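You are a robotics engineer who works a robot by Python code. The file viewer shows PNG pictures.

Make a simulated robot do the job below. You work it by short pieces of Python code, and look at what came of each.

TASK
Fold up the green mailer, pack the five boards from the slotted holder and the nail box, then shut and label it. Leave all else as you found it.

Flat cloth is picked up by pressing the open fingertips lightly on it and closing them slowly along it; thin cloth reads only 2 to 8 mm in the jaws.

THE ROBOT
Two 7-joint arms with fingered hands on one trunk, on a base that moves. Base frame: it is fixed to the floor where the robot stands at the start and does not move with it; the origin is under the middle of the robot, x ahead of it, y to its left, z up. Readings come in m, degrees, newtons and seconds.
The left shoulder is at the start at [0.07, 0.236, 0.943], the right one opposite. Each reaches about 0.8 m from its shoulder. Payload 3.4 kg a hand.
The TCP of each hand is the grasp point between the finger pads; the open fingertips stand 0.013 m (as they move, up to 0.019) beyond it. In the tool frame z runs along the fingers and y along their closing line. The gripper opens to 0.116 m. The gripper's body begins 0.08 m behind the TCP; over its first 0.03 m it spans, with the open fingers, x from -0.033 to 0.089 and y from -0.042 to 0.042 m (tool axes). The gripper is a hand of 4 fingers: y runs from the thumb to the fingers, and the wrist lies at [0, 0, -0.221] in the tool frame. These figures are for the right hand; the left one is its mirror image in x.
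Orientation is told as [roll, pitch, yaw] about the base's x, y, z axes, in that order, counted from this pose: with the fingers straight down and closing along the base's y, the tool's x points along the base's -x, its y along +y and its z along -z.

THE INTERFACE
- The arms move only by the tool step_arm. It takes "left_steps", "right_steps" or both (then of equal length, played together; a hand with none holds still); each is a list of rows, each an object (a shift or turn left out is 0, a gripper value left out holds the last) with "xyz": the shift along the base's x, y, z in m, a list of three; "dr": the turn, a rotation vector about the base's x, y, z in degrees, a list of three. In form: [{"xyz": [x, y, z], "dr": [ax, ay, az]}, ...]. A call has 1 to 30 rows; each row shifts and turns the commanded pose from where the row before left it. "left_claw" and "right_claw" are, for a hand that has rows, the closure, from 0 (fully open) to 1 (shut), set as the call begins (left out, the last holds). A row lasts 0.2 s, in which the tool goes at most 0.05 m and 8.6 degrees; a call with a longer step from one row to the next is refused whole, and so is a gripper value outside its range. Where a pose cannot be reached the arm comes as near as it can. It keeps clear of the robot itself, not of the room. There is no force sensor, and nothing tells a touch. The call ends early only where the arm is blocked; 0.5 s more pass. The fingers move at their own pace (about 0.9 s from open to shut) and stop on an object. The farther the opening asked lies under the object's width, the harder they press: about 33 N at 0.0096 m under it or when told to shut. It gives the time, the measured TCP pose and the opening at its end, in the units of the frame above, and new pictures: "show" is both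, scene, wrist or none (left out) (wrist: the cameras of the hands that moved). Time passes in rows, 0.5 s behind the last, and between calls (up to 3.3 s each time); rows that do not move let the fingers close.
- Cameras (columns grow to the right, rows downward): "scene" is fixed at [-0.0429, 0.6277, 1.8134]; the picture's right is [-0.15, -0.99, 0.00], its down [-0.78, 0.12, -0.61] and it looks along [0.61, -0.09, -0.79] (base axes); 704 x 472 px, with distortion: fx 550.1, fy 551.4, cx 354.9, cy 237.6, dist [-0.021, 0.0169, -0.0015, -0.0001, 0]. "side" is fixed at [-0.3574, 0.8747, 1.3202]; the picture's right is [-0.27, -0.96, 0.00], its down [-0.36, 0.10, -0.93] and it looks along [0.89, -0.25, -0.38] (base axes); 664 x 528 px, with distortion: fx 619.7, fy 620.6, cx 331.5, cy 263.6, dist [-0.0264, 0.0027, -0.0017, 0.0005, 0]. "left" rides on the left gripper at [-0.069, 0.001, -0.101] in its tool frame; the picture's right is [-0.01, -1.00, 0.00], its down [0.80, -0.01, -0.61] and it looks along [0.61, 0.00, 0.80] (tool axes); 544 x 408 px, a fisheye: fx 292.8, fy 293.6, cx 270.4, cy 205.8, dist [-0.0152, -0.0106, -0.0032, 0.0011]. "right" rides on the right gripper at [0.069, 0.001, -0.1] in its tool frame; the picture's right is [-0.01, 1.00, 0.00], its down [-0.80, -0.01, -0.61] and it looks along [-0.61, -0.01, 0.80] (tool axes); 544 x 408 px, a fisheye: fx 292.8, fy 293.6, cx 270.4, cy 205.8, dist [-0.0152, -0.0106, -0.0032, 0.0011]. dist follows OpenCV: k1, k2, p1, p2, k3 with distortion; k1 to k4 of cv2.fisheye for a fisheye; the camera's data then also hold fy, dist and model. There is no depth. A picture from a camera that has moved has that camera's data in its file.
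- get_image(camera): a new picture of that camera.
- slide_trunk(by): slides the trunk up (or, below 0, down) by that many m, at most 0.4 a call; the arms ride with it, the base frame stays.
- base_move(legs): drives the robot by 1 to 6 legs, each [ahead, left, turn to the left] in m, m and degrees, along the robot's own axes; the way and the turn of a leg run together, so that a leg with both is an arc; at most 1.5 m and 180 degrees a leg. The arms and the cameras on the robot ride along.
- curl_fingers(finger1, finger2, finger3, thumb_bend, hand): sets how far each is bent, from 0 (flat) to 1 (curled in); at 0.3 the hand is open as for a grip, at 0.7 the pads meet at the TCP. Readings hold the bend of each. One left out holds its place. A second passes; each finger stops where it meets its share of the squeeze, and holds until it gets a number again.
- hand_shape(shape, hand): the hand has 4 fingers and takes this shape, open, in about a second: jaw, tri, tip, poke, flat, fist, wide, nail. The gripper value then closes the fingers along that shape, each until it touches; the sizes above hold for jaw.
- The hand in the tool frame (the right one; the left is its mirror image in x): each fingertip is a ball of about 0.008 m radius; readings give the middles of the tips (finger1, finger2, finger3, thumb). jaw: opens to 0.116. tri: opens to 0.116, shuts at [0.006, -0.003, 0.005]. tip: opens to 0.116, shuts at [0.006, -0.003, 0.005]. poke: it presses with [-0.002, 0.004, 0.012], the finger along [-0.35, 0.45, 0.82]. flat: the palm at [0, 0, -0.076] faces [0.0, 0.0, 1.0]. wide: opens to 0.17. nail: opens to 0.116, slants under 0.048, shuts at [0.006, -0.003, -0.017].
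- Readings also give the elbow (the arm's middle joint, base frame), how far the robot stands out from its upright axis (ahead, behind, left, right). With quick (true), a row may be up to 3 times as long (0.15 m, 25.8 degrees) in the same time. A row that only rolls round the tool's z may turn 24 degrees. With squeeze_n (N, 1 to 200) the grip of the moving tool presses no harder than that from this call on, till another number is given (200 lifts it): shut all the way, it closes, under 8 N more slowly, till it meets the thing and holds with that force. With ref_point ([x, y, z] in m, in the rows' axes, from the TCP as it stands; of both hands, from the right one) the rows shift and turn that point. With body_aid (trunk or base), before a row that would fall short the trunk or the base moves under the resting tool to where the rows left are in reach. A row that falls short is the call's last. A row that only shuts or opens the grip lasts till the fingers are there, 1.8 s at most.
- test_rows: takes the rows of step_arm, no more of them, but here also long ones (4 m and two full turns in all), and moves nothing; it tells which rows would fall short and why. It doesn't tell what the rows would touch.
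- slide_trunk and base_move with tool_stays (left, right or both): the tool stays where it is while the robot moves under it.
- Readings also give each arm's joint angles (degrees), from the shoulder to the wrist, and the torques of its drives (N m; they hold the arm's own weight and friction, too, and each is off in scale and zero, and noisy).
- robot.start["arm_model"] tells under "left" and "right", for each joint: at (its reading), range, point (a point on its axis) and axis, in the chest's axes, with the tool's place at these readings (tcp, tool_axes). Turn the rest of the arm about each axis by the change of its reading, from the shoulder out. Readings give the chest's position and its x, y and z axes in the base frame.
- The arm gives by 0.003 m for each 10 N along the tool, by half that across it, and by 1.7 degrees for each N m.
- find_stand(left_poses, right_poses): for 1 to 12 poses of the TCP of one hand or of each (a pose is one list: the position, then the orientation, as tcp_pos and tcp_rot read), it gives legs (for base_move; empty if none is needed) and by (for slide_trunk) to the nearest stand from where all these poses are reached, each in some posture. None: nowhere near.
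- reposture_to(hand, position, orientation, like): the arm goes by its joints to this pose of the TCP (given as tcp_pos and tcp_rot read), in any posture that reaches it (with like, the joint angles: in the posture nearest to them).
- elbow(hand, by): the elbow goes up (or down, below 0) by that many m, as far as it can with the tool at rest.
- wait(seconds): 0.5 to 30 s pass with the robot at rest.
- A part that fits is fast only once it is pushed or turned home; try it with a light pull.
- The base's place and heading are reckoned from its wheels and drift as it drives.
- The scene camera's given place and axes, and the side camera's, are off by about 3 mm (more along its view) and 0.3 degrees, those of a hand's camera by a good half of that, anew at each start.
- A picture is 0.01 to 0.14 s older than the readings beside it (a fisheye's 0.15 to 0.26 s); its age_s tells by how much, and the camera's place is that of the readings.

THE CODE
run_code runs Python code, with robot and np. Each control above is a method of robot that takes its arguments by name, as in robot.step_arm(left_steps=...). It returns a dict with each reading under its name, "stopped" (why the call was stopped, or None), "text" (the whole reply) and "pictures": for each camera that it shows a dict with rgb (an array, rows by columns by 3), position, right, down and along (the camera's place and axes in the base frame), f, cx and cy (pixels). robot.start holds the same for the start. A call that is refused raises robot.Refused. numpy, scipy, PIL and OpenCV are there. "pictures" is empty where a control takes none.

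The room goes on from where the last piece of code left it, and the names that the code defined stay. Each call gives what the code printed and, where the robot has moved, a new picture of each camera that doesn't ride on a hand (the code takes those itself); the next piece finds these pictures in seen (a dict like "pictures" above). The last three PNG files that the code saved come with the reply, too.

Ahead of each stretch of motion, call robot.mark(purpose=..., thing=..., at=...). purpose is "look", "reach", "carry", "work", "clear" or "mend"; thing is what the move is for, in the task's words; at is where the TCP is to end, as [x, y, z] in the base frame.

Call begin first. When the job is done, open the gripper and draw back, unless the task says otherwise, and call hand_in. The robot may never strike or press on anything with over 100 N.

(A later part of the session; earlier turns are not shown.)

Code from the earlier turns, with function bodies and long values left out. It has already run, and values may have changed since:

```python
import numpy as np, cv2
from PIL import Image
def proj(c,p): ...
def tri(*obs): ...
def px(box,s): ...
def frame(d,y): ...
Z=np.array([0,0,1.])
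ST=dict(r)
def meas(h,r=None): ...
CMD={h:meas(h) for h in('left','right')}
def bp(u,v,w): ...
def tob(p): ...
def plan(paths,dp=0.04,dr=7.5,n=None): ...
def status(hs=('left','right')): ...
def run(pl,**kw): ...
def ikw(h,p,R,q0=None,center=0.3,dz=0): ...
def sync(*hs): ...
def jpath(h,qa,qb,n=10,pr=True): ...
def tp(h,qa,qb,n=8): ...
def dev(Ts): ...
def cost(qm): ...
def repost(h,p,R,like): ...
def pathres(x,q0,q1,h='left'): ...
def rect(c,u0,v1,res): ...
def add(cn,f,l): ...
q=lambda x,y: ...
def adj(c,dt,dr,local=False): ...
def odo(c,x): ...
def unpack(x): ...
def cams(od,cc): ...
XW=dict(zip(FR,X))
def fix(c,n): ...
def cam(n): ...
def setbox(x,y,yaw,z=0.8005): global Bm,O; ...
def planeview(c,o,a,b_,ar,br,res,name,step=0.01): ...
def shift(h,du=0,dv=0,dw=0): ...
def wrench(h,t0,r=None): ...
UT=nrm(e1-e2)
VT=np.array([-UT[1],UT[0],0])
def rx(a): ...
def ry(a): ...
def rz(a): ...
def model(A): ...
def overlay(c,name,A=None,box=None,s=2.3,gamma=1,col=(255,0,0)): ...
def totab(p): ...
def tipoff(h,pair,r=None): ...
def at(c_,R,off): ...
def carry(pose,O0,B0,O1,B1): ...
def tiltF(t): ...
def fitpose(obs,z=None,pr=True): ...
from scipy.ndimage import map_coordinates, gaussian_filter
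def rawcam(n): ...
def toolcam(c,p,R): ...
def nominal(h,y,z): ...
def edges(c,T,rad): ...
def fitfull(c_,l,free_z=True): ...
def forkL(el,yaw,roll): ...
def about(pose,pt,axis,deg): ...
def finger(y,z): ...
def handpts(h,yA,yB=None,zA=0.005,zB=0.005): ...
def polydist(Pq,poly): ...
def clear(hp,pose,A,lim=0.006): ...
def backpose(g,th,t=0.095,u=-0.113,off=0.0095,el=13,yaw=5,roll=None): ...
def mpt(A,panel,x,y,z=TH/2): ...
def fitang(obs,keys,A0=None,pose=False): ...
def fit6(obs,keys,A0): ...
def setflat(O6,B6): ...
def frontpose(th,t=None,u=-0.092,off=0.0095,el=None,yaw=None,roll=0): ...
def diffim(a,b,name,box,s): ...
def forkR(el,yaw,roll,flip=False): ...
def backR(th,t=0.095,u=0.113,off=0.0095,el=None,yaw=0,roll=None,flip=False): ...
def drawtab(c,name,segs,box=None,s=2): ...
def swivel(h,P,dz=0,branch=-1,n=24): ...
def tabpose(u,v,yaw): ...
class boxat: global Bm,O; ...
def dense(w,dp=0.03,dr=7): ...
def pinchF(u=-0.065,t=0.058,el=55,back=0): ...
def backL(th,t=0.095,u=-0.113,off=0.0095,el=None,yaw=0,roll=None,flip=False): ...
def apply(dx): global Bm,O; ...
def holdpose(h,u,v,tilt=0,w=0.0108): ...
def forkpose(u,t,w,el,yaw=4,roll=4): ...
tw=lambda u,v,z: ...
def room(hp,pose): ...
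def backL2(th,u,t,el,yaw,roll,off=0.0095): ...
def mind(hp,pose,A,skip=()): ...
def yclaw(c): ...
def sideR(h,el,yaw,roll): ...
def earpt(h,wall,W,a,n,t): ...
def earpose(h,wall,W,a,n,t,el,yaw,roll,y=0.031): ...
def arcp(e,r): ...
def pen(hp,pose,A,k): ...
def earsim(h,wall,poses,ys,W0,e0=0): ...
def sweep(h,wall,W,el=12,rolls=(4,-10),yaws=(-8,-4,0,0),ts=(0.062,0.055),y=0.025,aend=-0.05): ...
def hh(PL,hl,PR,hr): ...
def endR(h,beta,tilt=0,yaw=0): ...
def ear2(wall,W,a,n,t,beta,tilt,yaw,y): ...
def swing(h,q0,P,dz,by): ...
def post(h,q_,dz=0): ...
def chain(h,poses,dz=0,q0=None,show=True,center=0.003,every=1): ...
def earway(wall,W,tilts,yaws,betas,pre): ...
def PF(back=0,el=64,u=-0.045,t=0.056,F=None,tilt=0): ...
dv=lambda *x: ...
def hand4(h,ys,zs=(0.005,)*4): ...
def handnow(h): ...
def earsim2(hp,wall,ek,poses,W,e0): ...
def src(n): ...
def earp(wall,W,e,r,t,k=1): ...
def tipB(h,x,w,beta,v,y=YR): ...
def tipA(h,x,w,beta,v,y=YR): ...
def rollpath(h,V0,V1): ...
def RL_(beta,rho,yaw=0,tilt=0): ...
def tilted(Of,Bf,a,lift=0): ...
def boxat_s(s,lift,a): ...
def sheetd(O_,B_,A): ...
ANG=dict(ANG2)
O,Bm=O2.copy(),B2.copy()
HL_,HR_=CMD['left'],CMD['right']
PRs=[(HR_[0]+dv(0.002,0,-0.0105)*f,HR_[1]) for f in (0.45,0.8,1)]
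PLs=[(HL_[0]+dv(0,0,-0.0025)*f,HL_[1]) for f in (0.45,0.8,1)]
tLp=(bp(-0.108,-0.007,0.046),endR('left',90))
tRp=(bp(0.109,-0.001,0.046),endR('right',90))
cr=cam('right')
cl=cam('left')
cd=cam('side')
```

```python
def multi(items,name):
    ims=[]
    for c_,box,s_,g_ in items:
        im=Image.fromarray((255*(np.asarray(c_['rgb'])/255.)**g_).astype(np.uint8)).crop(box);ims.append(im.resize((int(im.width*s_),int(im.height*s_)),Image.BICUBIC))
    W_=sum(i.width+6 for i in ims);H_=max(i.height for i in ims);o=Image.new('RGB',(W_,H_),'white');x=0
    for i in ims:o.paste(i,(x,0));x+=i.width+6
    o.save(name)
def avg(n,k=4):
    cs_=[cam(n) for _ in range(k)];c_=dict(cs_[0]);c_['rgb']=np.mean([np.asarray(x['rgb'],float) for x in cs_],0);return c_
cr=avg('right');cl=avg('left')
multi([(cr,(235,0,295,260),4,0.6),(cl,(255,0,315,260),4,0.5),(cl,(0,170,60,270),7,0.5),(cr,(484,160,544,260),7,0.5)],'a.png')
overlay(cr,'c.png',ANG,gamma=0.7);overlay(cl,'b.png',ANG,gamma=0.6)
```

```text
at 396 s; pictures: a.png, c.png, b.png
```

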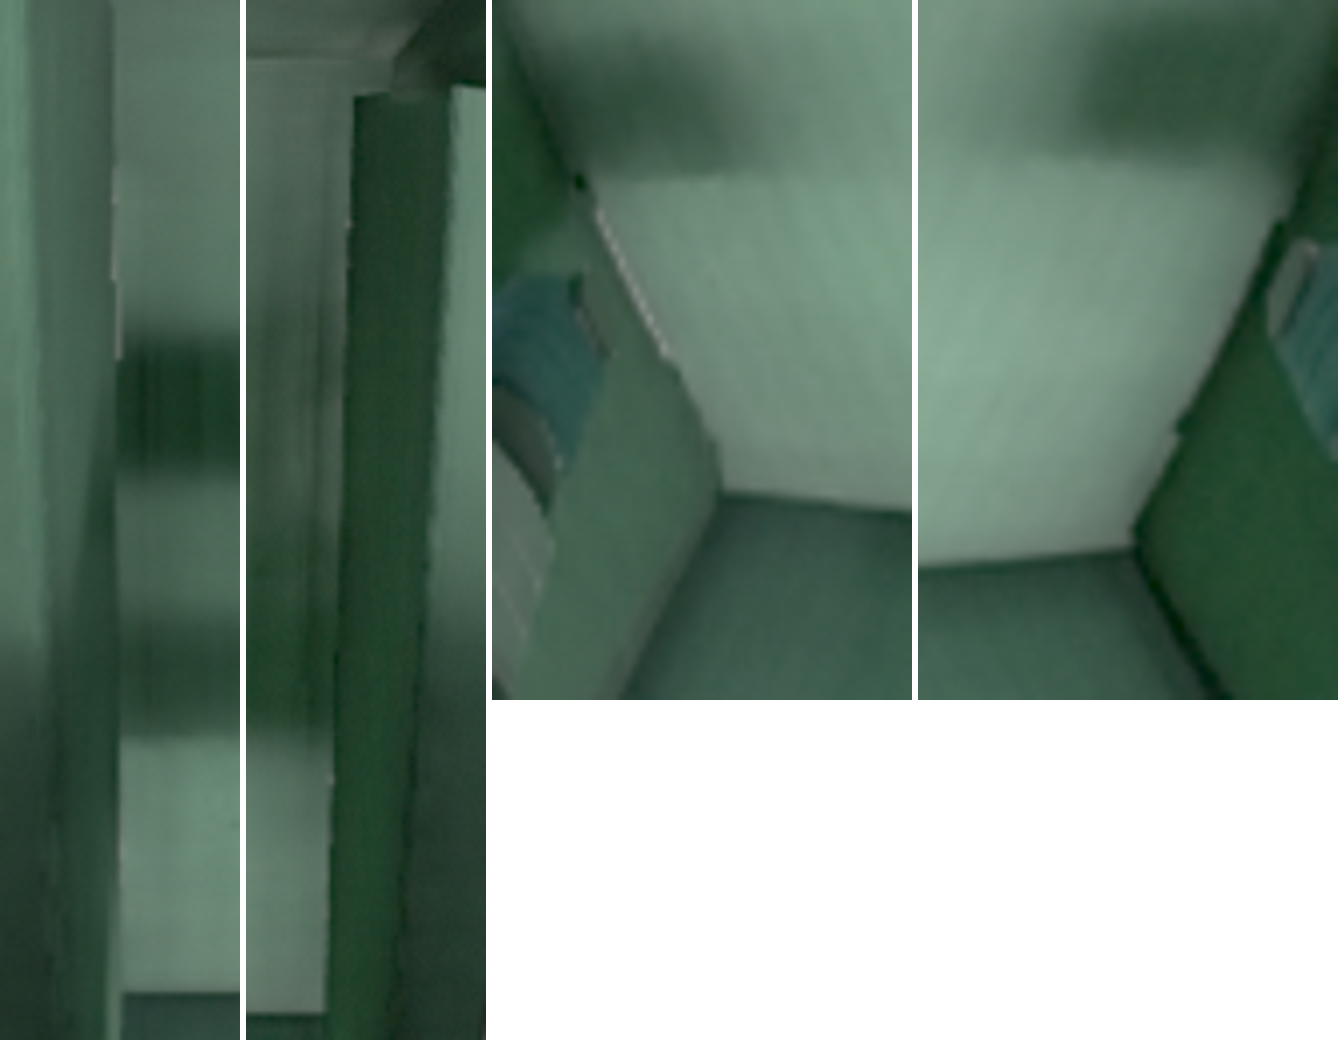

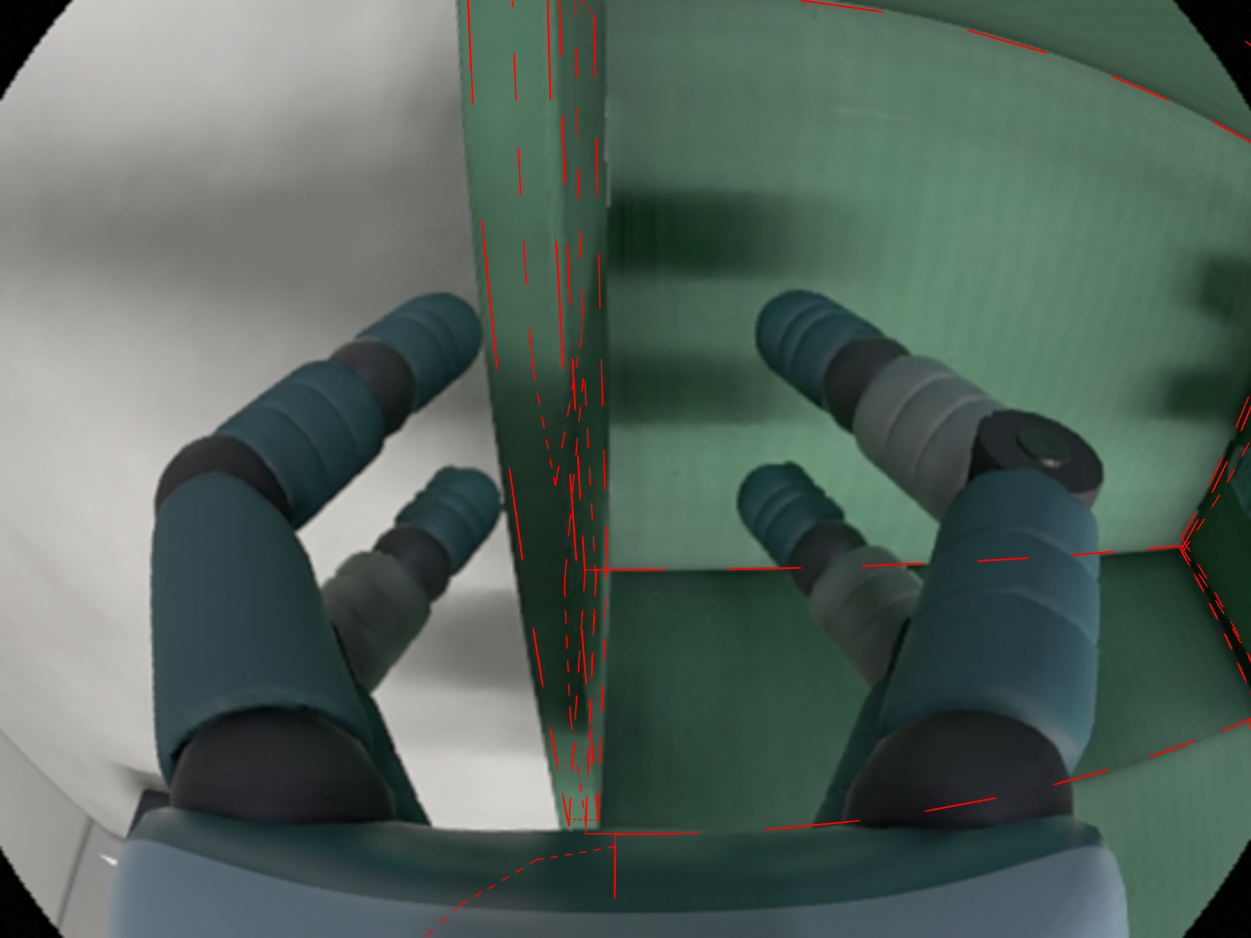

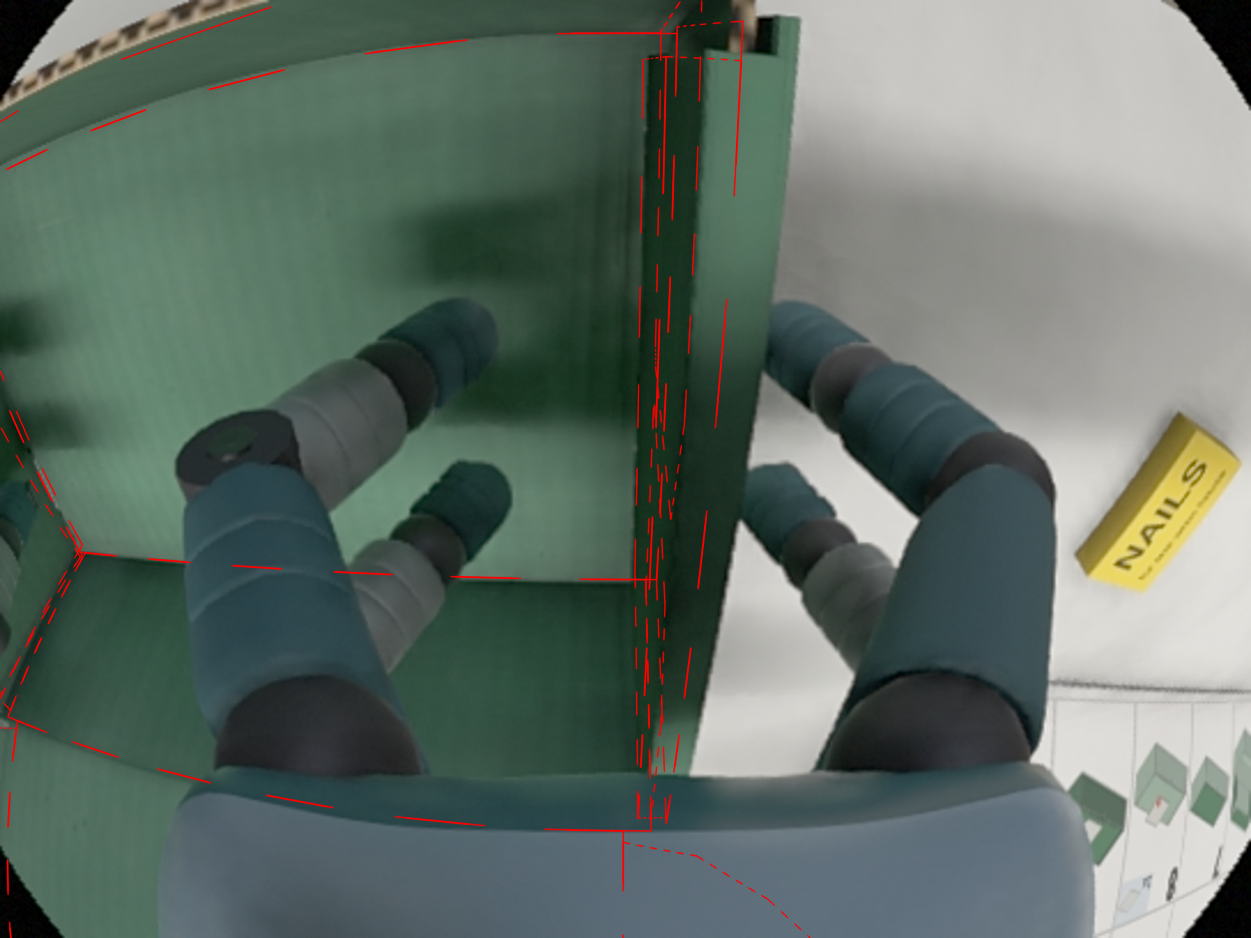

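```python
sync('left','right')
RVL=endR('left',90);RVR=endR('right',90)
def tp(h,ua,w_): 
    k=-1 if h=='left' else 1
    return (bp(k*(ua-0.031),0,w_),RVL if h=='left' else RVR)
PLs=[tp('left',0.1385,0.078),tp('left',0.134,0.103),tp('left',0.119,0.106),tp('left',0.1158,0.099),tp('left',0.1158,0.0935),tp('left',0.1158,0.0895)]
PRs=[tp('right',0.1385,0.078),tp('right',0.134,0.103),tp('right',0.118,0.106),tp('right',0.1148,0.099),tp('right',0.1148,0.0935),tp('right',0.1148,0.0895)]
print(hh(PLs[-1],handnow('left'),PRs[-1],handnow('right')))
robot.mark(purpose='work',thing='tops of the inner walls of the green mailer',at=[float(x) for x in PRs[-1][0]])
r=run({'left':PLs,'right':PRs})
status()
cr2=avg('right');cl2=avg('left')
overlay(cr2,'c.png',False,gamma=0.7);overlay(cl2,'b.png',False,gamma=0.6)
```

```text
f1dist-f1dist 45
left tcp [-0.0864 -0.0017  0.0956] err mm [-1.6 -1.7  6.1] deg 1.2 open 0.0477 bend [0.54, 0.54, 0.53, 0.53] q [  72   23 -111  111   64  -72    5] elbow [-0.03  0.84  1.23]
   tips [[(-55.3), (-21.2), (91.3)], [(-55.1), (17.4), (89.5)], [(-118.0), (17.3), (92.4)], [(-117.6), (-19.9), (93.6)]]
right tcp [0.0835 0.0003 0.0982] err mm [-0.3  0.3  8.7] deg 1.2 open 0.0475 bend [0.54, 0.54, 0.54, 0.53] q [ 44  45 -83 121  48 -85 -14] elbow [0.7  0.74 1.17]
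   tips [[(52.2), (-18.5), (92.8)], [(53.1), (19.0), (92.7)], [(115.1), (19.0), (95.1)], [(114.8), (-19.1), (94.1)]]
at 397 s; pictures: scene, side, c.png, b.png
```

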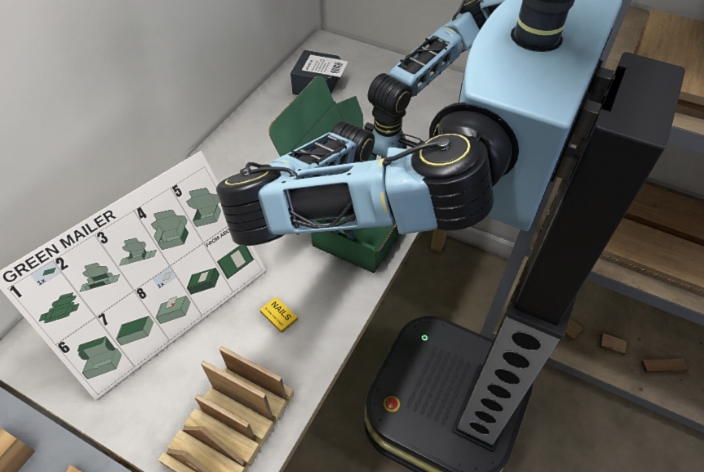

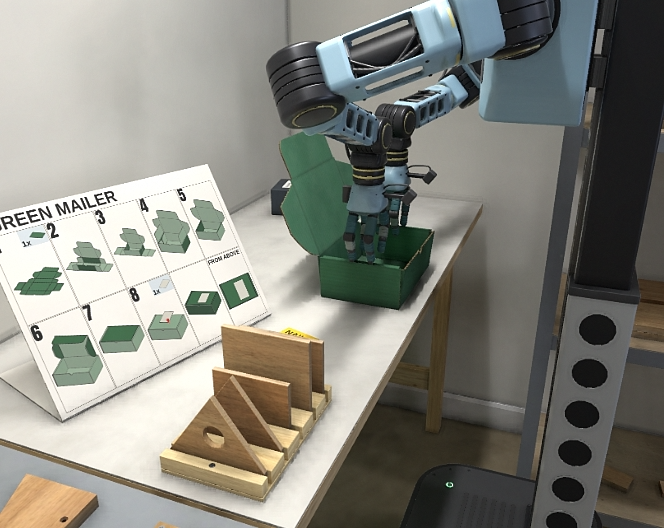

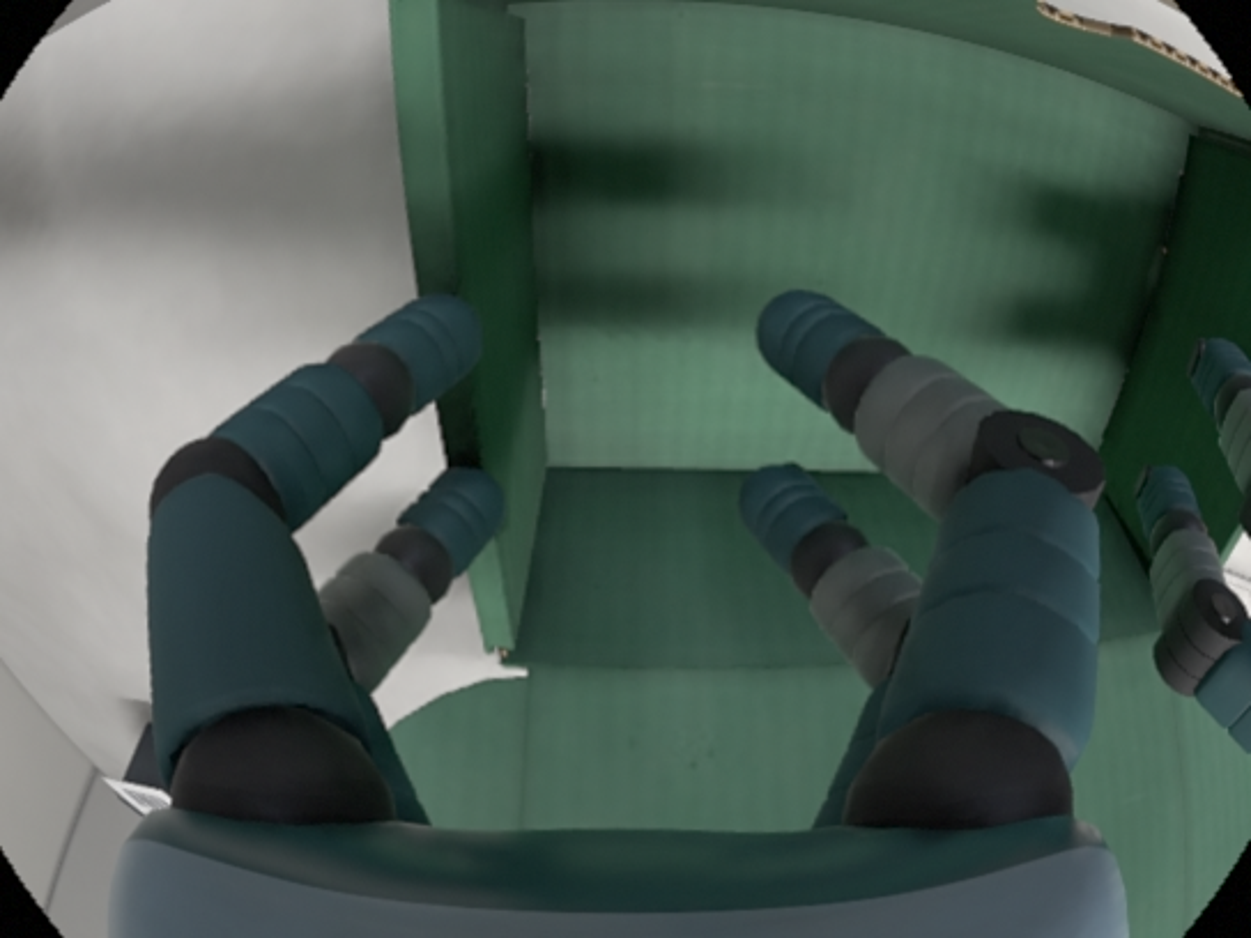

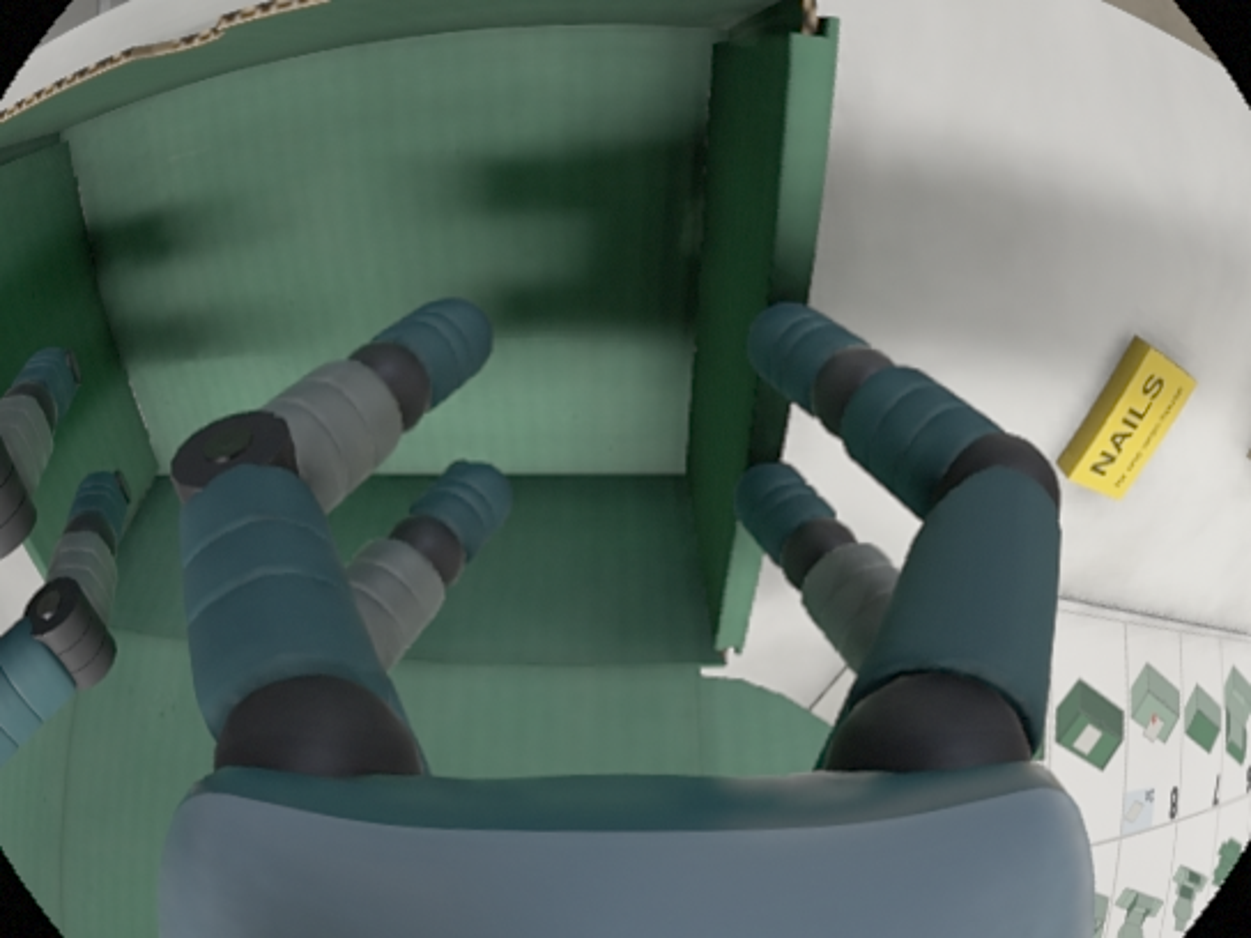

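```python
def foot(c_,k,name=None):
    # rectified view of the inner wall's foot (plane u=k*0.1116), v across, w up
    vs=np.arange(-0.08,0.08,0.00015);ws=np.arange(0.014,-0.008,-0.00015)
    V,Wm=np.meshgrid(vs,ws);Pp=np.stack([np.full_like(V,k*0.1125),V,Wm],-1).reshape(-1,3)@Bm.T+O
    uv=proj(c_,Pp).reshape(*V.shape,2).astype(np.float32)
    im=cv2.remap(np.asarray(c_['rgb'],np.float32),uv[...,0],uv[...,1],cv2.INTER_CUBIC)
    return (255*(np.clip(im,0,255)/255)**0.55).astype(np.uint8)
ims=[foot(cl,1),foot(cl2,1),foot(cr,-1),foot(cr2,-1)]
Image.fromarray(np.vstack([np.vstack([i,np.full((4,i.shape[1],3),255,np.uint8)]) for i in ims])).save('a.png')
```

```text
at 397 s; pictures: a.png
```

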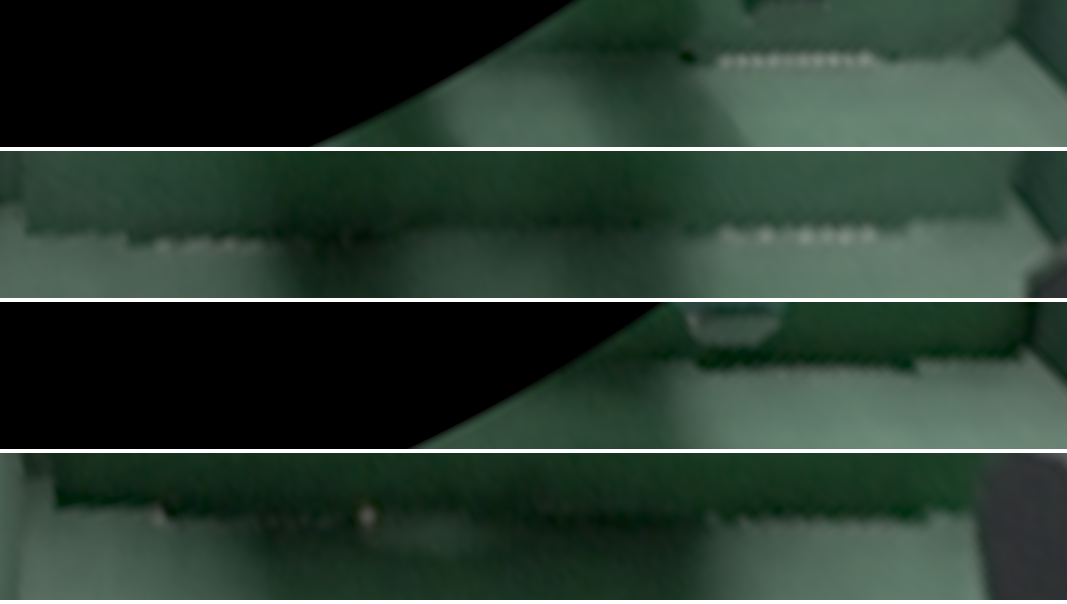

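```python
def prof(c_,k,v0,v1,w_=0.0853,lo=0.100,hi=0.130):
    us=np.arange(lo,hi,0.00005);vs=np.linspace(v0,v1,60)
    U,V=np.meshgrid(us,vs);Pp=np.stack([k*U,V,np.full_like(U,w_)],-1).reshape(-1,3)@Bm.T+O
    uv=proj(c_,Pp).reshape(*U.shape,2).astype(np.float32)
    im=cv2.remap(np.asarray(c_['rgb'],np.float32),uv[...,0],uv[...,1],cv2.INTER_CUBIC)
    return us,im
rowsI=[]
for c_,k in ((cr,1),(cr2,1),(cl,-1),(cl2,-1)):
    us,im=prof(c_,k,-0.068,-0.04);g_=im.mean(0)[:,1];d_=np.gradient(gaussian_filter(g_,3))
    pk=[i for i in range(2,len(us)-2) if abs(d_[i])>=abs(d_[i-1]) and abs(d_[i])>abs(d_[i+1]) and abs(d_[i])>0.5]
    print(tob(c_['position']).round(4),[(round(us[i]*1000,2),round(float(d_[i]),1)) for i in pk])
    rowsI.append((255*(np.clip(im,0,255)/255)**0.7).astype(np.uint8))
Image.fromarray(np.vstack(rowsI)).resize((1200,480)).save('a.png')
```

```text
[ 0.106  -0.0677  0.1455] [(np.float64(108.1), -1.4), (np.float64(112.15), 1.6), (np.float64(120.15), -0.7), (np.float64(120.7), 1.7)]
[ 0.0794 -0.0685  0.1961] [(np.float64(111.45), 1.1), (np.float64(119.8), 1.9)]
[-0.1092 -0.0783  0.1493] [(np.float64(111.05), -1.2), (np.float64(116.5), 2.0), (np.float64(124.85), 0.9)]
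[-0.087  -0.074   0.2014] [(np.float64(116.3), 2.3), (np.float64(124.35), 2.8)]
at 397 s; pictures: a.png
```

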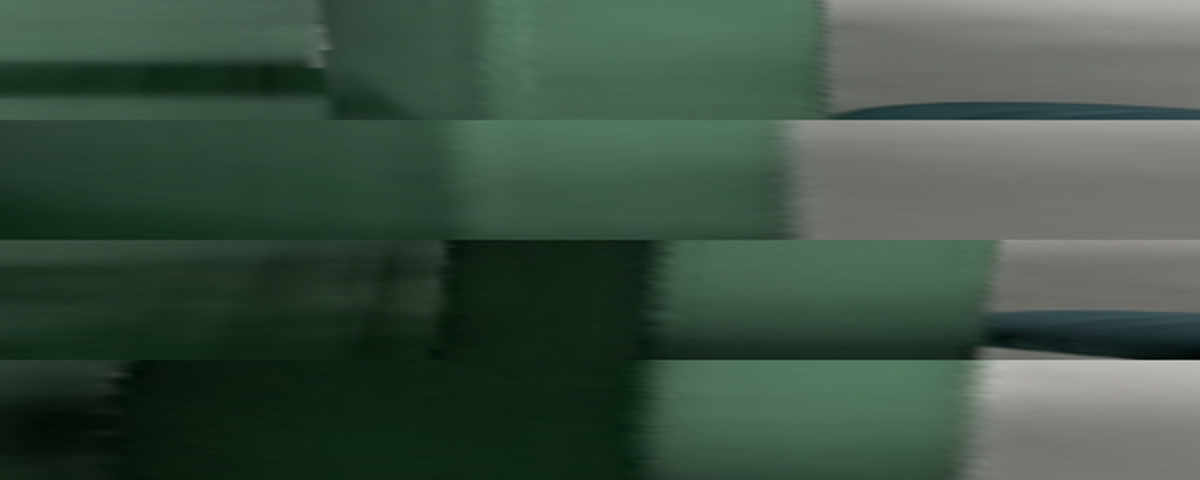

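```python
print(list(XW.keys()))
for k,v_ in XW.items(): print(k,totab(v_).round(4))
cd=avg('side',6);cs=avg('scene',6)
overlay(cd,'a.png',False,box=(150,315,350,510),s=6)
overlay(cs,'b.png',False,box=(150,285,310,472),s=6)
```

```text
['label1', 'label2', 'label3', 'label4', 'disp_bl', 'disp_br', 'disp_tl', 'disp_tr', 'b1_r', 'b2_l', 'b2_r', 'b3_l', 'b3_r', 'b4_top', 'b5_top', 'hold_corner', 'nail_far', 'tablecorner', 'sheet_top', 'sheet_corner']
label1 [0.7583 1.2372 0.8778]
label2 [0.7817 1.1253 0.8774]
label3 [0.7095 1.1112 0.8751]
label4 [0.6897 1.2245 0.874 ]
disp_bl [0.6649 1.2464 0.8017]
disp_br [0.685  1.1408 0.8026]
disp_tl [0.6646 1.2457 0.8727]
disp_tr [0.6903 1.1421 0.873 ]
b1_r [-0.1268  0.7714  0.9046]
b2_l [-0.1727  0.9011  0.9281]
b2_r [-0.1718  0.7718  0.9271]
b3_l [-0.2184  0.8904  0.8888]
b3_r [-0.2172  0.7811  0.8889]
b4_top [-0.2622  0.8359  0.9156]
b5_top [-0.3049  0.8387  0.9112]
hold_corner [-0.3243  0.9058  0.8237]
nail_far [0.0566 0.9103 0.8124]
tablecorner [0.9975 0.7166 0.799 ]
sheet_top [0.1501 1.1121 1.0646]
sheet_corner [0.1049 0.9681 0.8026]
at 397 s; pictures: a.png, b.png
```

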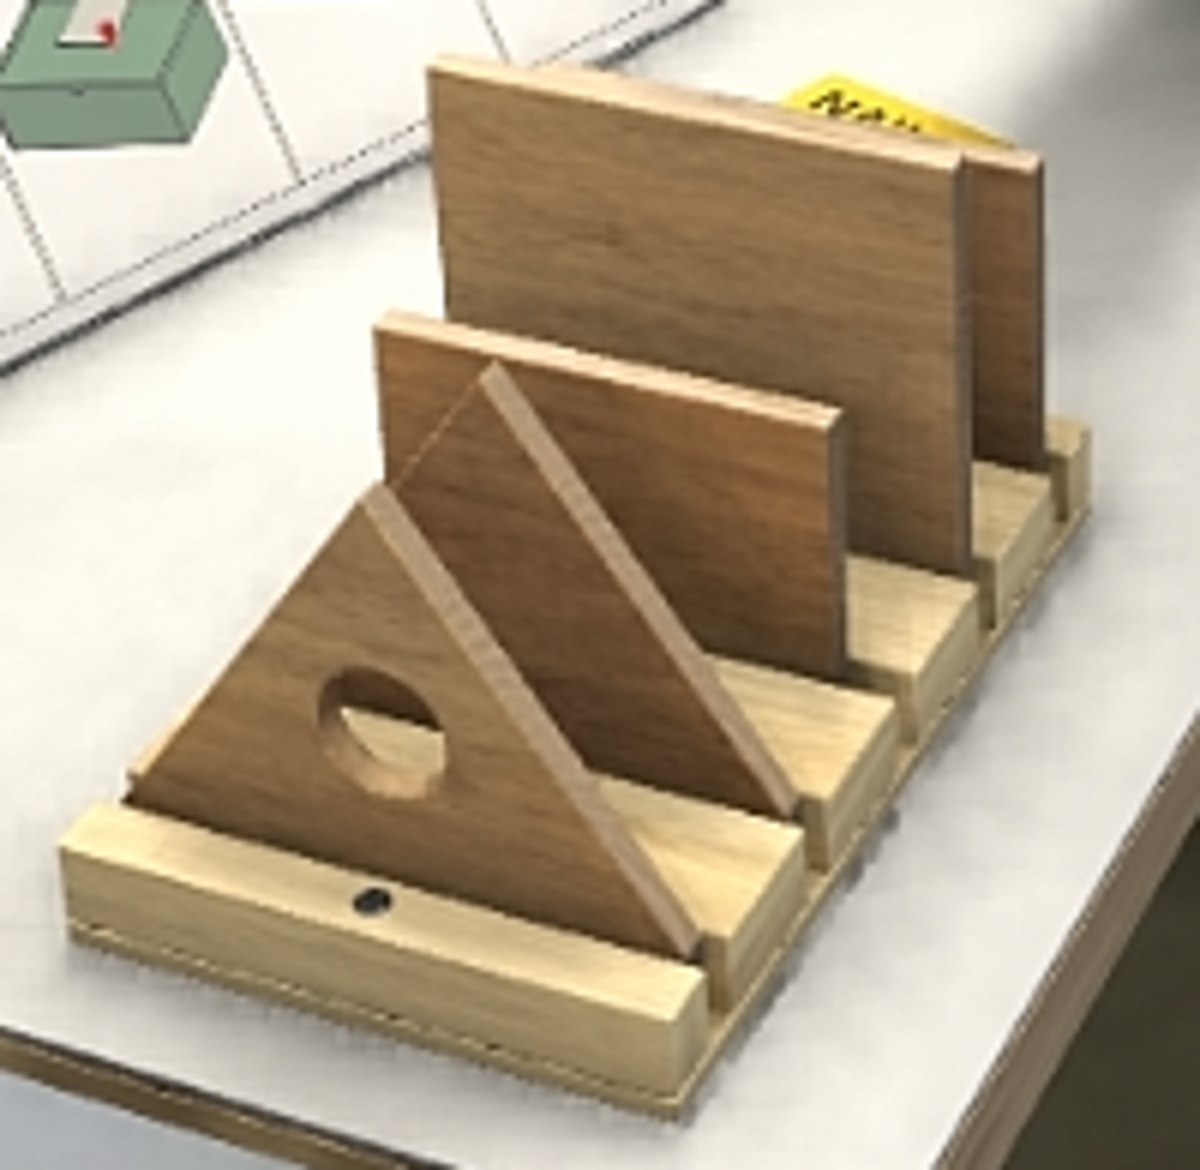

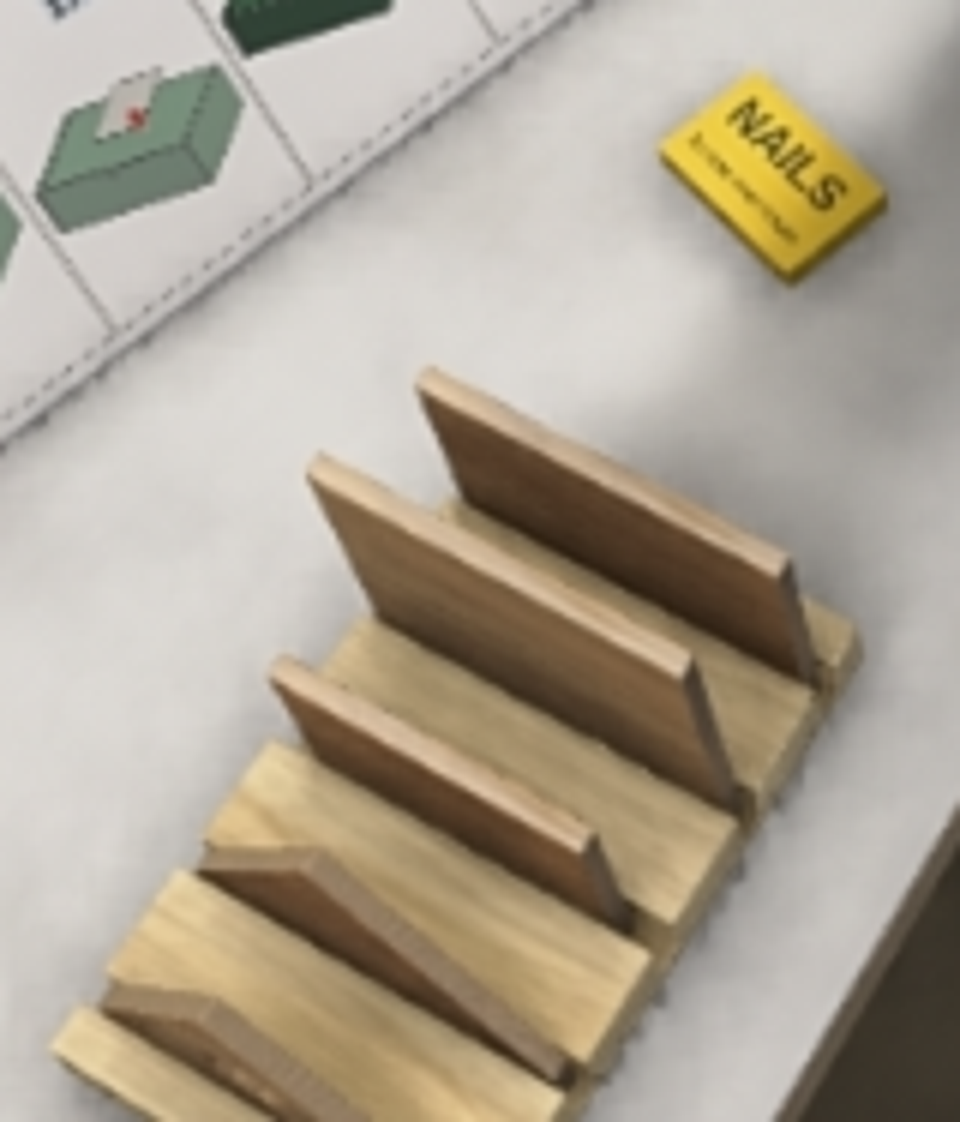

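```python
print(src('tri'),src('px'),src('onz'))
dpx=px((150,315,350,510),6);spx=px((150,285,310,472),6)
pairs={'b1 FL':((1029,168),(780,578)),'b1 FR':((1043,155),(791,560)),
'b2 BL':((428,68),(308,472)),'b2 BR':((443,54),(320,453)),'b2 FL':((953,167),(681,675)),'b2 FR':((966,153),(692,654)),
'b3 BL':((376,328),(269,676)),'b3 BR':((392,312),(281,655)),'b3 FL':((830,423),(582,853)),'b3 FR':((845,408),(594,832)),
'b4 AL':((483,376),(303,870)),'b4 AR':((498,360),(316,848)),'b4 SL':((783,812),(558,1083)),'b4 SR':((800,797),(571,1060)),
'b5 AL':((364,502),(204,1022)),'b5 AR':((380,484),(217,999)),'h BL':((62,847),(52,1045)),'h FR':((1088,428),(857,628)),'nail':((832,72),(756,70))}
for k,(a,b) in pairs.items():
    o=tri([(cd,dpx(*a)),(cs,spx(*b))]);print(k,totab(o[0] if isinstance(o,tuple) else o).round(4),o[1] if isinstance(o,tuple) else '')
overlay(cl2,'c.png',False,box=(450,135,530,225),s=10)
```

```text
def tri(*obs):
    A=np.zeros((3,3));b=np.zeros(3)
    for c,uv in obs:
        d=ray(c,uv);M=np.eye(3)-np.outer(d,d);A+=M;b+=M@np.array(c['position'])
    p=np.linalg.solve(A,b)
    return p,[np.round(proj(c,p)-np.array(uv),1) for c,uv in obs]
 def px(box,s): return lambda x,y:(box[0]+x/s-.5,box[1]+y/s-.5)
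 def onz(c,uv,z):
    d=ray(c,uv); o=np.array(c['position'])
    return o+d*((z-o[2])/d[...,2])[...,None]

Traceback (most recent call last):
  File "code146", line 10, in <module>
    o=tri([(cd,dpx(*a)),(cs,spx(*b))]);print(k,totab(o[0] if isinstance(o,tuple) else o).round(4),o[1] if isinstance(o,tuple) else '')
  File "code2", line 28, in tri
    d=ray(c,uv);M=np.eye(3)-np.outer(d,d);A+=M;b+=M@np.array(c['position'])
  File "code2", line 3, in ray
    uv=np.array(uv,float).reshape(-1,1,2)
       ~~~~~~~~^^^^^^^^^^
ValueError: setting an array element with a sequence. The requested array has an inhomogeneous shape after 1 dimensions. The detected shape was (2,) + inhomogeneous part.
at 397 s; pictures: none, as the robot has not moved
```

```python
for k,(a,b) in pairs.items():
    o=tri((cd,dpx(*a)),(cs,spx(*b)));print(k,totab(o[0]).round(4),o[1])
overlay(cl2,'c.png',False,box=(450,135,530,225),s=10)
```

```text
b1 FL [-0.1288  0.7717  0.9054] [array([0.6, 0.2]), array([-0.5, -0.1])]
b1 FR [-0.1227  0.7712  0.9058] [array([0.3, 0.1]), array([-0.2, -0.1])]
b2 BL [-0.1723  0.9014  0.9276] [array([0.1, 0. ]), array([-0., -0.])]
b2 BR [-0.166   0.9014  0.9281] [array([-0.1, -0. ]), array([0.1, 0. ])]
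b2 FL [-0.1727  0.7722  0.9288] [array([-0.1, -0. ]), array([0., 0.])]
b2 FR [-0.1662  0.7724  0.9289] [array([-0.4, -0.1]), array([0.3, 0.1])]
b3 BL [-0.2181  0.8908  0.8882] [array([-0.2, -0. ]), array([0.1, 0. ])]
b3 BR [-0.2114  0.8912  0.8885] [array([-0.4, -0.1]), array([0.3, 0.1])]
b3 FL [-0.2186  0.7809  0.8902] [array([-0., -0.]), array([0., 0.])]
b3 FR [-0.212  0.781  0.89 ] [array([-0.3, -0.1]), array([0.3, 0.1])]
b4 AL [-0.2631  0.8366  0.9152] [array([-0.4, -0.1]), array([0.3, 0.1])]
b4 AR [-0.2565  0.837   0.915 ] [array([-0.5, -0.1]), array([0.4, 0.1])]
b4 SL [-0.2637  0.7713  0.8265] [array([0.8, 0.2]), array([-0.6, -0.2])]
b4 SR [-0.2563  0.7716  0.8249] [array([0.4, 0.1]), array([-0.3, -0.1])]
b5 AL [-0.3076  0.8363  0.9133] [array([0.1, 0. ]), array([-0.1, -0. ])]
b5 AR [-0.3012  0.8369  0.9133] [array([-0., -0.]), array([0., 0.])]
h BL [-0.3229  0.9068  0.8225] [array([-0.4, -0.1]), array([0.3, 0. ])]
h FR [-0.1059  0.7672  0.8236] [array([0.1, 0. ]), array([-0., -0.])]
nail [0.0563 0.9106 0.8125] [array([0.1, 0. ]), array([-0.1, -0. ])]
at 397 s; pictures: c.png
```

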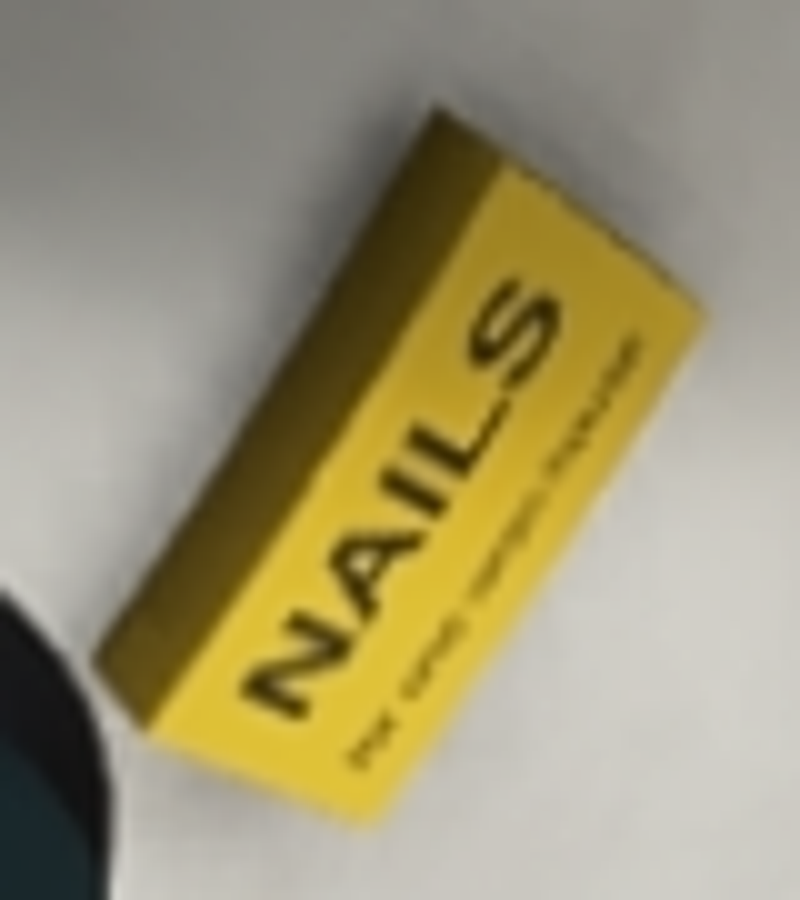

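```python
# boards: centre u, height, half width, pinch depth below the top
ZS=0.8045;VB=0.8365;TB=0.007
BD={'b1':(-0.1255,0.101,0.065,0.019),'b2':(-0.1695,0.124,0.065,0.019),'b3':(-0.215,0.085,0.055,0.016),'b4':(-0.260,0.1105,0.065,0.041),'b5':(-0.3045,0.109,0.065,0.041)}
TAB=np.array([UT,VT,Z]).T
def TR(beta,h='left'):
    k=1 if h=='left' else -1;b=np.radians(beta);return TAB@frame((k*np.cos(b),0,-np.sin(b)),(k*np.sin(b),0,np.cos(b)))
def outline(b):
    u_,H_,hw,d_=BD[b]
    return [(-hw,0),(hw,0),(hw,0.022),(0,H_),(-hw,0.022)] if b in('b4','b5') else [(-hw,0),(hw,0),(hw,H_),(-hw,H_)]
def holderpoly(b): return np.array([tw(BD[b][0],VB+y_,ZS+s_) for y_,s_ in outline(b)])
def handboard(hp,pose,poly):
    d=polydist(hp[1]@pose[1].T+pose[0],poly)-hp[2]-TB/2;i=d.argmin();return '%s %.0f'%(hp[0][i],d[i]*1000)
ZT=0.002  # tip centre along the tool when pinching
def grasp(b,beta=90): return (tw(BD[b][0],VB,ZS+BD[b][1]-BD[b][3])-TR(beta)@np.array([0,0,ZT]),TR(beta))
def laypose(b,ue,we,alpha,beta,v_=0.004):
    """bottom lower edge of the board at (ue,we), board at alpha, hand at beta"""
    a=np.radians(alpha);L_=BD[b][1]-BD[b][3];p_=np.array([ue,we])+L_*np.array([-np.cos(a),np.sin(a)])+TB/2*np.array([np.sin(a),np.cos(a)])
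    return at((p_[0],v_,p_[1]),endR('left',beta),np.array([0,0,ZT]))
ANG.update(F=86.5,B=86.5)
hp10=handpts('left',0.0105,zA=0.002,zB=0.002);hp30=handpts('left',0.031);hp20=handpts('left',0.0196)
for al,be in((54,54),(40,54),(30,54),(22,55)):
    P_=laypose('b2',0.090,0.0028,al,be);print(al,be,tob(P_[0]).round(3),clear(hp10,P_,ANG,0.02))
for ua,wa,be in((-0.022,0.028,57),(-0.028,0.014,60),(-0.047,0.014,63),(-0.053,0.04,68)):
    P_=at((ua,0.004,wa),endR('left',be),np.array([0,-0.031,0.005]));print(tob(P_[0]).round(3),clear(hp30,P_,ANG,0.02))
for b,be,nb in(('b2',90,'b1'),('b2',90,'b3'),('b1',90,'b3'),('b5',84,'b4'),('b4',84,'b3')): print(b,nb,handboard(hp20,grasp(b,be),holderpoly(nb)),handboard(hp10,grasp(b,be),holderpoly(nb)))
g=grasp('b2');pre=(g[0]+Z*0.06,g[1])
way=dense([meas('left'),(bp(-0.10,0,0.14),RVL),(tw(0.05,VB,0.975),RVL),pre,g],0.045,8)
qa=chain('left',way,every=4)
cw=dense([g,(g[0]+Z*0.06,g[1]),(tw(-0.155,VB,1.025),TR(84)),(tw(-0.05,VB,1.02),TR(68)),(tw(0.15,0.839,1.0),TR(56)),(tw(0.29,0.839,0.985),TR(54)),laypose('b2',0.085,0.05,54,54),laypose('b2',0.09,0.0028,54,54),laypose('b2',0.09,0.0028,22,55)],0.045,8)
qa=chain('left',cw,q0=qa,every=3)
g5=grasp('b5',84);qa=chain('left',dense([cw[-1],(bp(-0.06,0,0.15),endR('left',72)),(tw(-0.2,VB,0.98),TR(84)),(g5[0]+Z*.08,g5[1]),g5,(g5[0]+Z*.11,g5[1])],0.045,8),q0=qa,every=5)
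```

```text
54 54 [0.03  0.004 0.091] 
40 54 [0.011 0.004 0.075] 
30 54 [-0.     0.004  0.06 ] 
22 55 [-0.007  0.004  0.047] 
[0.001 0.004 0.049] base/f3tip 17
[-0.004  0.004  0.034] base/f3tip 3, table/f3tip 7
[-0.022  0.004  0.033] base/f3tip 3, eBL/body 19, sL/body 15, iL/body 15, table/f3tip 7
[-0.026  0.004  0.056] eFL/thdist 18, eBL/f3dist 18, sL/f3prox 16, iL/f3dist 14
b2 b1 f1dist 9 f1dist 16
b2 b3 f3tip 19 thdist 27
b1 b3 f3dist 43 f3dist 45
b5 b4 f1dist -1 f1dist 2
b4 b3 f1dist 3 f2dist 7
   [-0.223  0.001  0.163] [  83   57 -113  132   67  -72  -11] 0.0 elbow [-0.16  0.75  1.29] wrist [0.11 0.84 1.18] 
   [-0.393  0.002  0.173] [  87   91 -114  129   72  -69  -50] 0.0 elbow [-0.22  0.6   1.31] wrist [-0.06  0.84  1.19] 
   [-0.505  0.002  0.111] [  83   94 -119  108   78  -56  -72] 0.0 elbow [-0.22  0.59  1.31] wrist [-0.17  0.84  1.13] 
   [-0.473  0.002  0.224] [  92  105 -106  118   91  -75  -78] 0.0 elbow [-0.22  0.54  1.31] wrist [-0.17  0.84  1.24] 
   [-0.341  0.002  0.215] [  90   98 -112  127  101  -62  -69] 0.0 elbow [-0.22  0.57  1.31] wrist [-0.1   0.84  1.22] 
   [-0.209  0.004  0.202] [  86   80 -115  132   95  -44  -49] 0.0 elbow [-0.21  0.66  1.31] wrist [0.01 0.84 1.19] 
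   [-0.077  0.004  0.188] [  81   52 -114  128   74  -35  -14] 0.0 elbow [-0.14  0.77  1.28] wrist [0.13 0.84 1.17] 
   [0.027 0.004 0.122] [  69   27 -111  110   58  -33    3] 0.0 elbow [-0.05  0.82  1.22] wrist [0.23 0.84 1.1 ] 
   [-0.007  0.004  0.047] [  63   28 -117  101   57  -25   -4] 0.0 elbow [-0.05  0.81  1.2 ] wrist [0.2  0.84 1.03] 
   [-0.166  0.     0.157] [  85   56 -118  130   70  -53  -12] 0.0 elbow [-0.16  0.76  1.3 ] wrist [0.11 0.84 1.17] 
   [-0.388  0.001  0.17 ] [  93   95 -120  125   83  -63  -61] 0.0 elbow [-0.22  0.59  1.31] wrist [-0.09  0.84  1.19] 
   [-0.608  0.002  0.162] [  93   99 -118   89   96  -67 -103] 0.0 elbow [-0.22  0.57  1.31] wrist [-0.3   0.84  1.18] 
   [-0.64   0.002  0.184] [  96   99 -116   83   98  -72 -109] 0.0 elbow [-0.22  0.57  1.31] wrist [-0.33  0.84  1.2 ]
at 397 s; pictures: none, as the robot has not moved
```

```python
g=grasp('b2');pre=(g[0]+Z*0.05,g[1])
pL=plan({'left':[(bp(-0.09,0,0.125),RVL),(bp(-0.15,0,0.155),RVL),(tw(0.0,VB,0.978),RVL),(tw(-0.14,VB,0.978),RVL),pre]},0.045,8)['left'];N=len(pL)
def stB(beta,w_,u_=0.1168): return at((u_,0,w_),endR('right',beta),np.array([0,0.031,0.005]))
pR=plan({'right':[shift('right',0.003,0,0.018),(bp(0.135,0,0.107),endR('right',84)),stB(70,0.099),stB(70,0.0885)]},0.018,6)['right']
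hpR3=handpts('right',0.031)
print([clear(hpR3,P_,ANG,0.004) for P_ in pR],N,len(pR))
pR+=[pR[-1]]*(N-len(pR))
chain('right',pR,every=20)
robot.mark(purpose='reach',thing='largest board in the slotted holder',at=[float(x) for x in pre[0]])
r=run({'left':pL,'right':pR},left_claw=0.8)
status()
def drawboards(c_,name,bs=('b1','b2','b3','b4','b5'),extra=(),s=2.3,gamma=0.8,box=None):
    overlay(c_,name,False,box=box,s=s,gamma=gamma);im=np.array(Image.open(name));box=box or (0,0)
    for p in [holderpoly(b)+k*TB/2*UT for b in bs for k in(-1,1)]+list(extra):
        q_=np.vstack([np.linspace(a,b,12) for a,b in zip(p,np.roll(p,-1,0))]);ok=(q_-c_['position'])@c_['along']>0.005;uv=(proj(c_,q_)+.5-box[:2])*s
        for i in range(0,len(q_)-1,2):
            if ok[i] and ok[i+1]: cv2.line(im,tuple(np.int32(uv[i]*8)),tuple(np.int32(uv[i+1]*8)),(0,0,255),1,cv2.LINE_AA,3)
    Image.fromarray(im).save(name)
cl=cam('left');drawboards(cl,'b.png')
cr=cam('right');overlay(cr,'c.png',ANG,gamma=0.7)
```

```text
['', '', '', '', '', '', 'eFR/f1tip 3, eBR/f2tip 3, oR/f1tip -4, sR/f1tip -5, iR/f2tip -3'] 11 7
   [ 0.148 -0.     0.083] [ 37  70 -79 120  67 -50 -40] 0.0 elbow [0.77 0.67 1.23] wrist [0.56 0.83 1.09] shelf 50
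left tcp [-0.5046  0.0015  0.1606] err mm [-0.1 -0.  -0.4] deg 0.1 open 0.0224 bend [0.62, 0.62, 0.62, 0.62] q [  88  100 -114  114   79  -67  -74] elbow [-0.22  0.56  1.31]
   tips [[(-485.1), (-17.4), (155.7)], [(-485.7), (20.4), (156.3)], [(-524.4), (20.3), (155.1)], [(-524.0), (-17.3), (156.1)]]
right tcp [ 0.1462 -0.0009  0.086 ] err mm [-1.5 -0.9  3.4] deg 0.9 open 0.0461 bend [0.54, 0.54, 0.54, 0.54] q [ 35  71 -78 122  67 -50 -41] elbow [0.77 0.67 1.23]
   tips [[(115.2), (-18.9), (92.5)], [(115.9), (17.8), (92.4)], [(173.4), (18.1), (70.2)], [(173.4), (-20.3), (69.9)]]
at 401 s; pictures: scene, side, b.png, c.png
```

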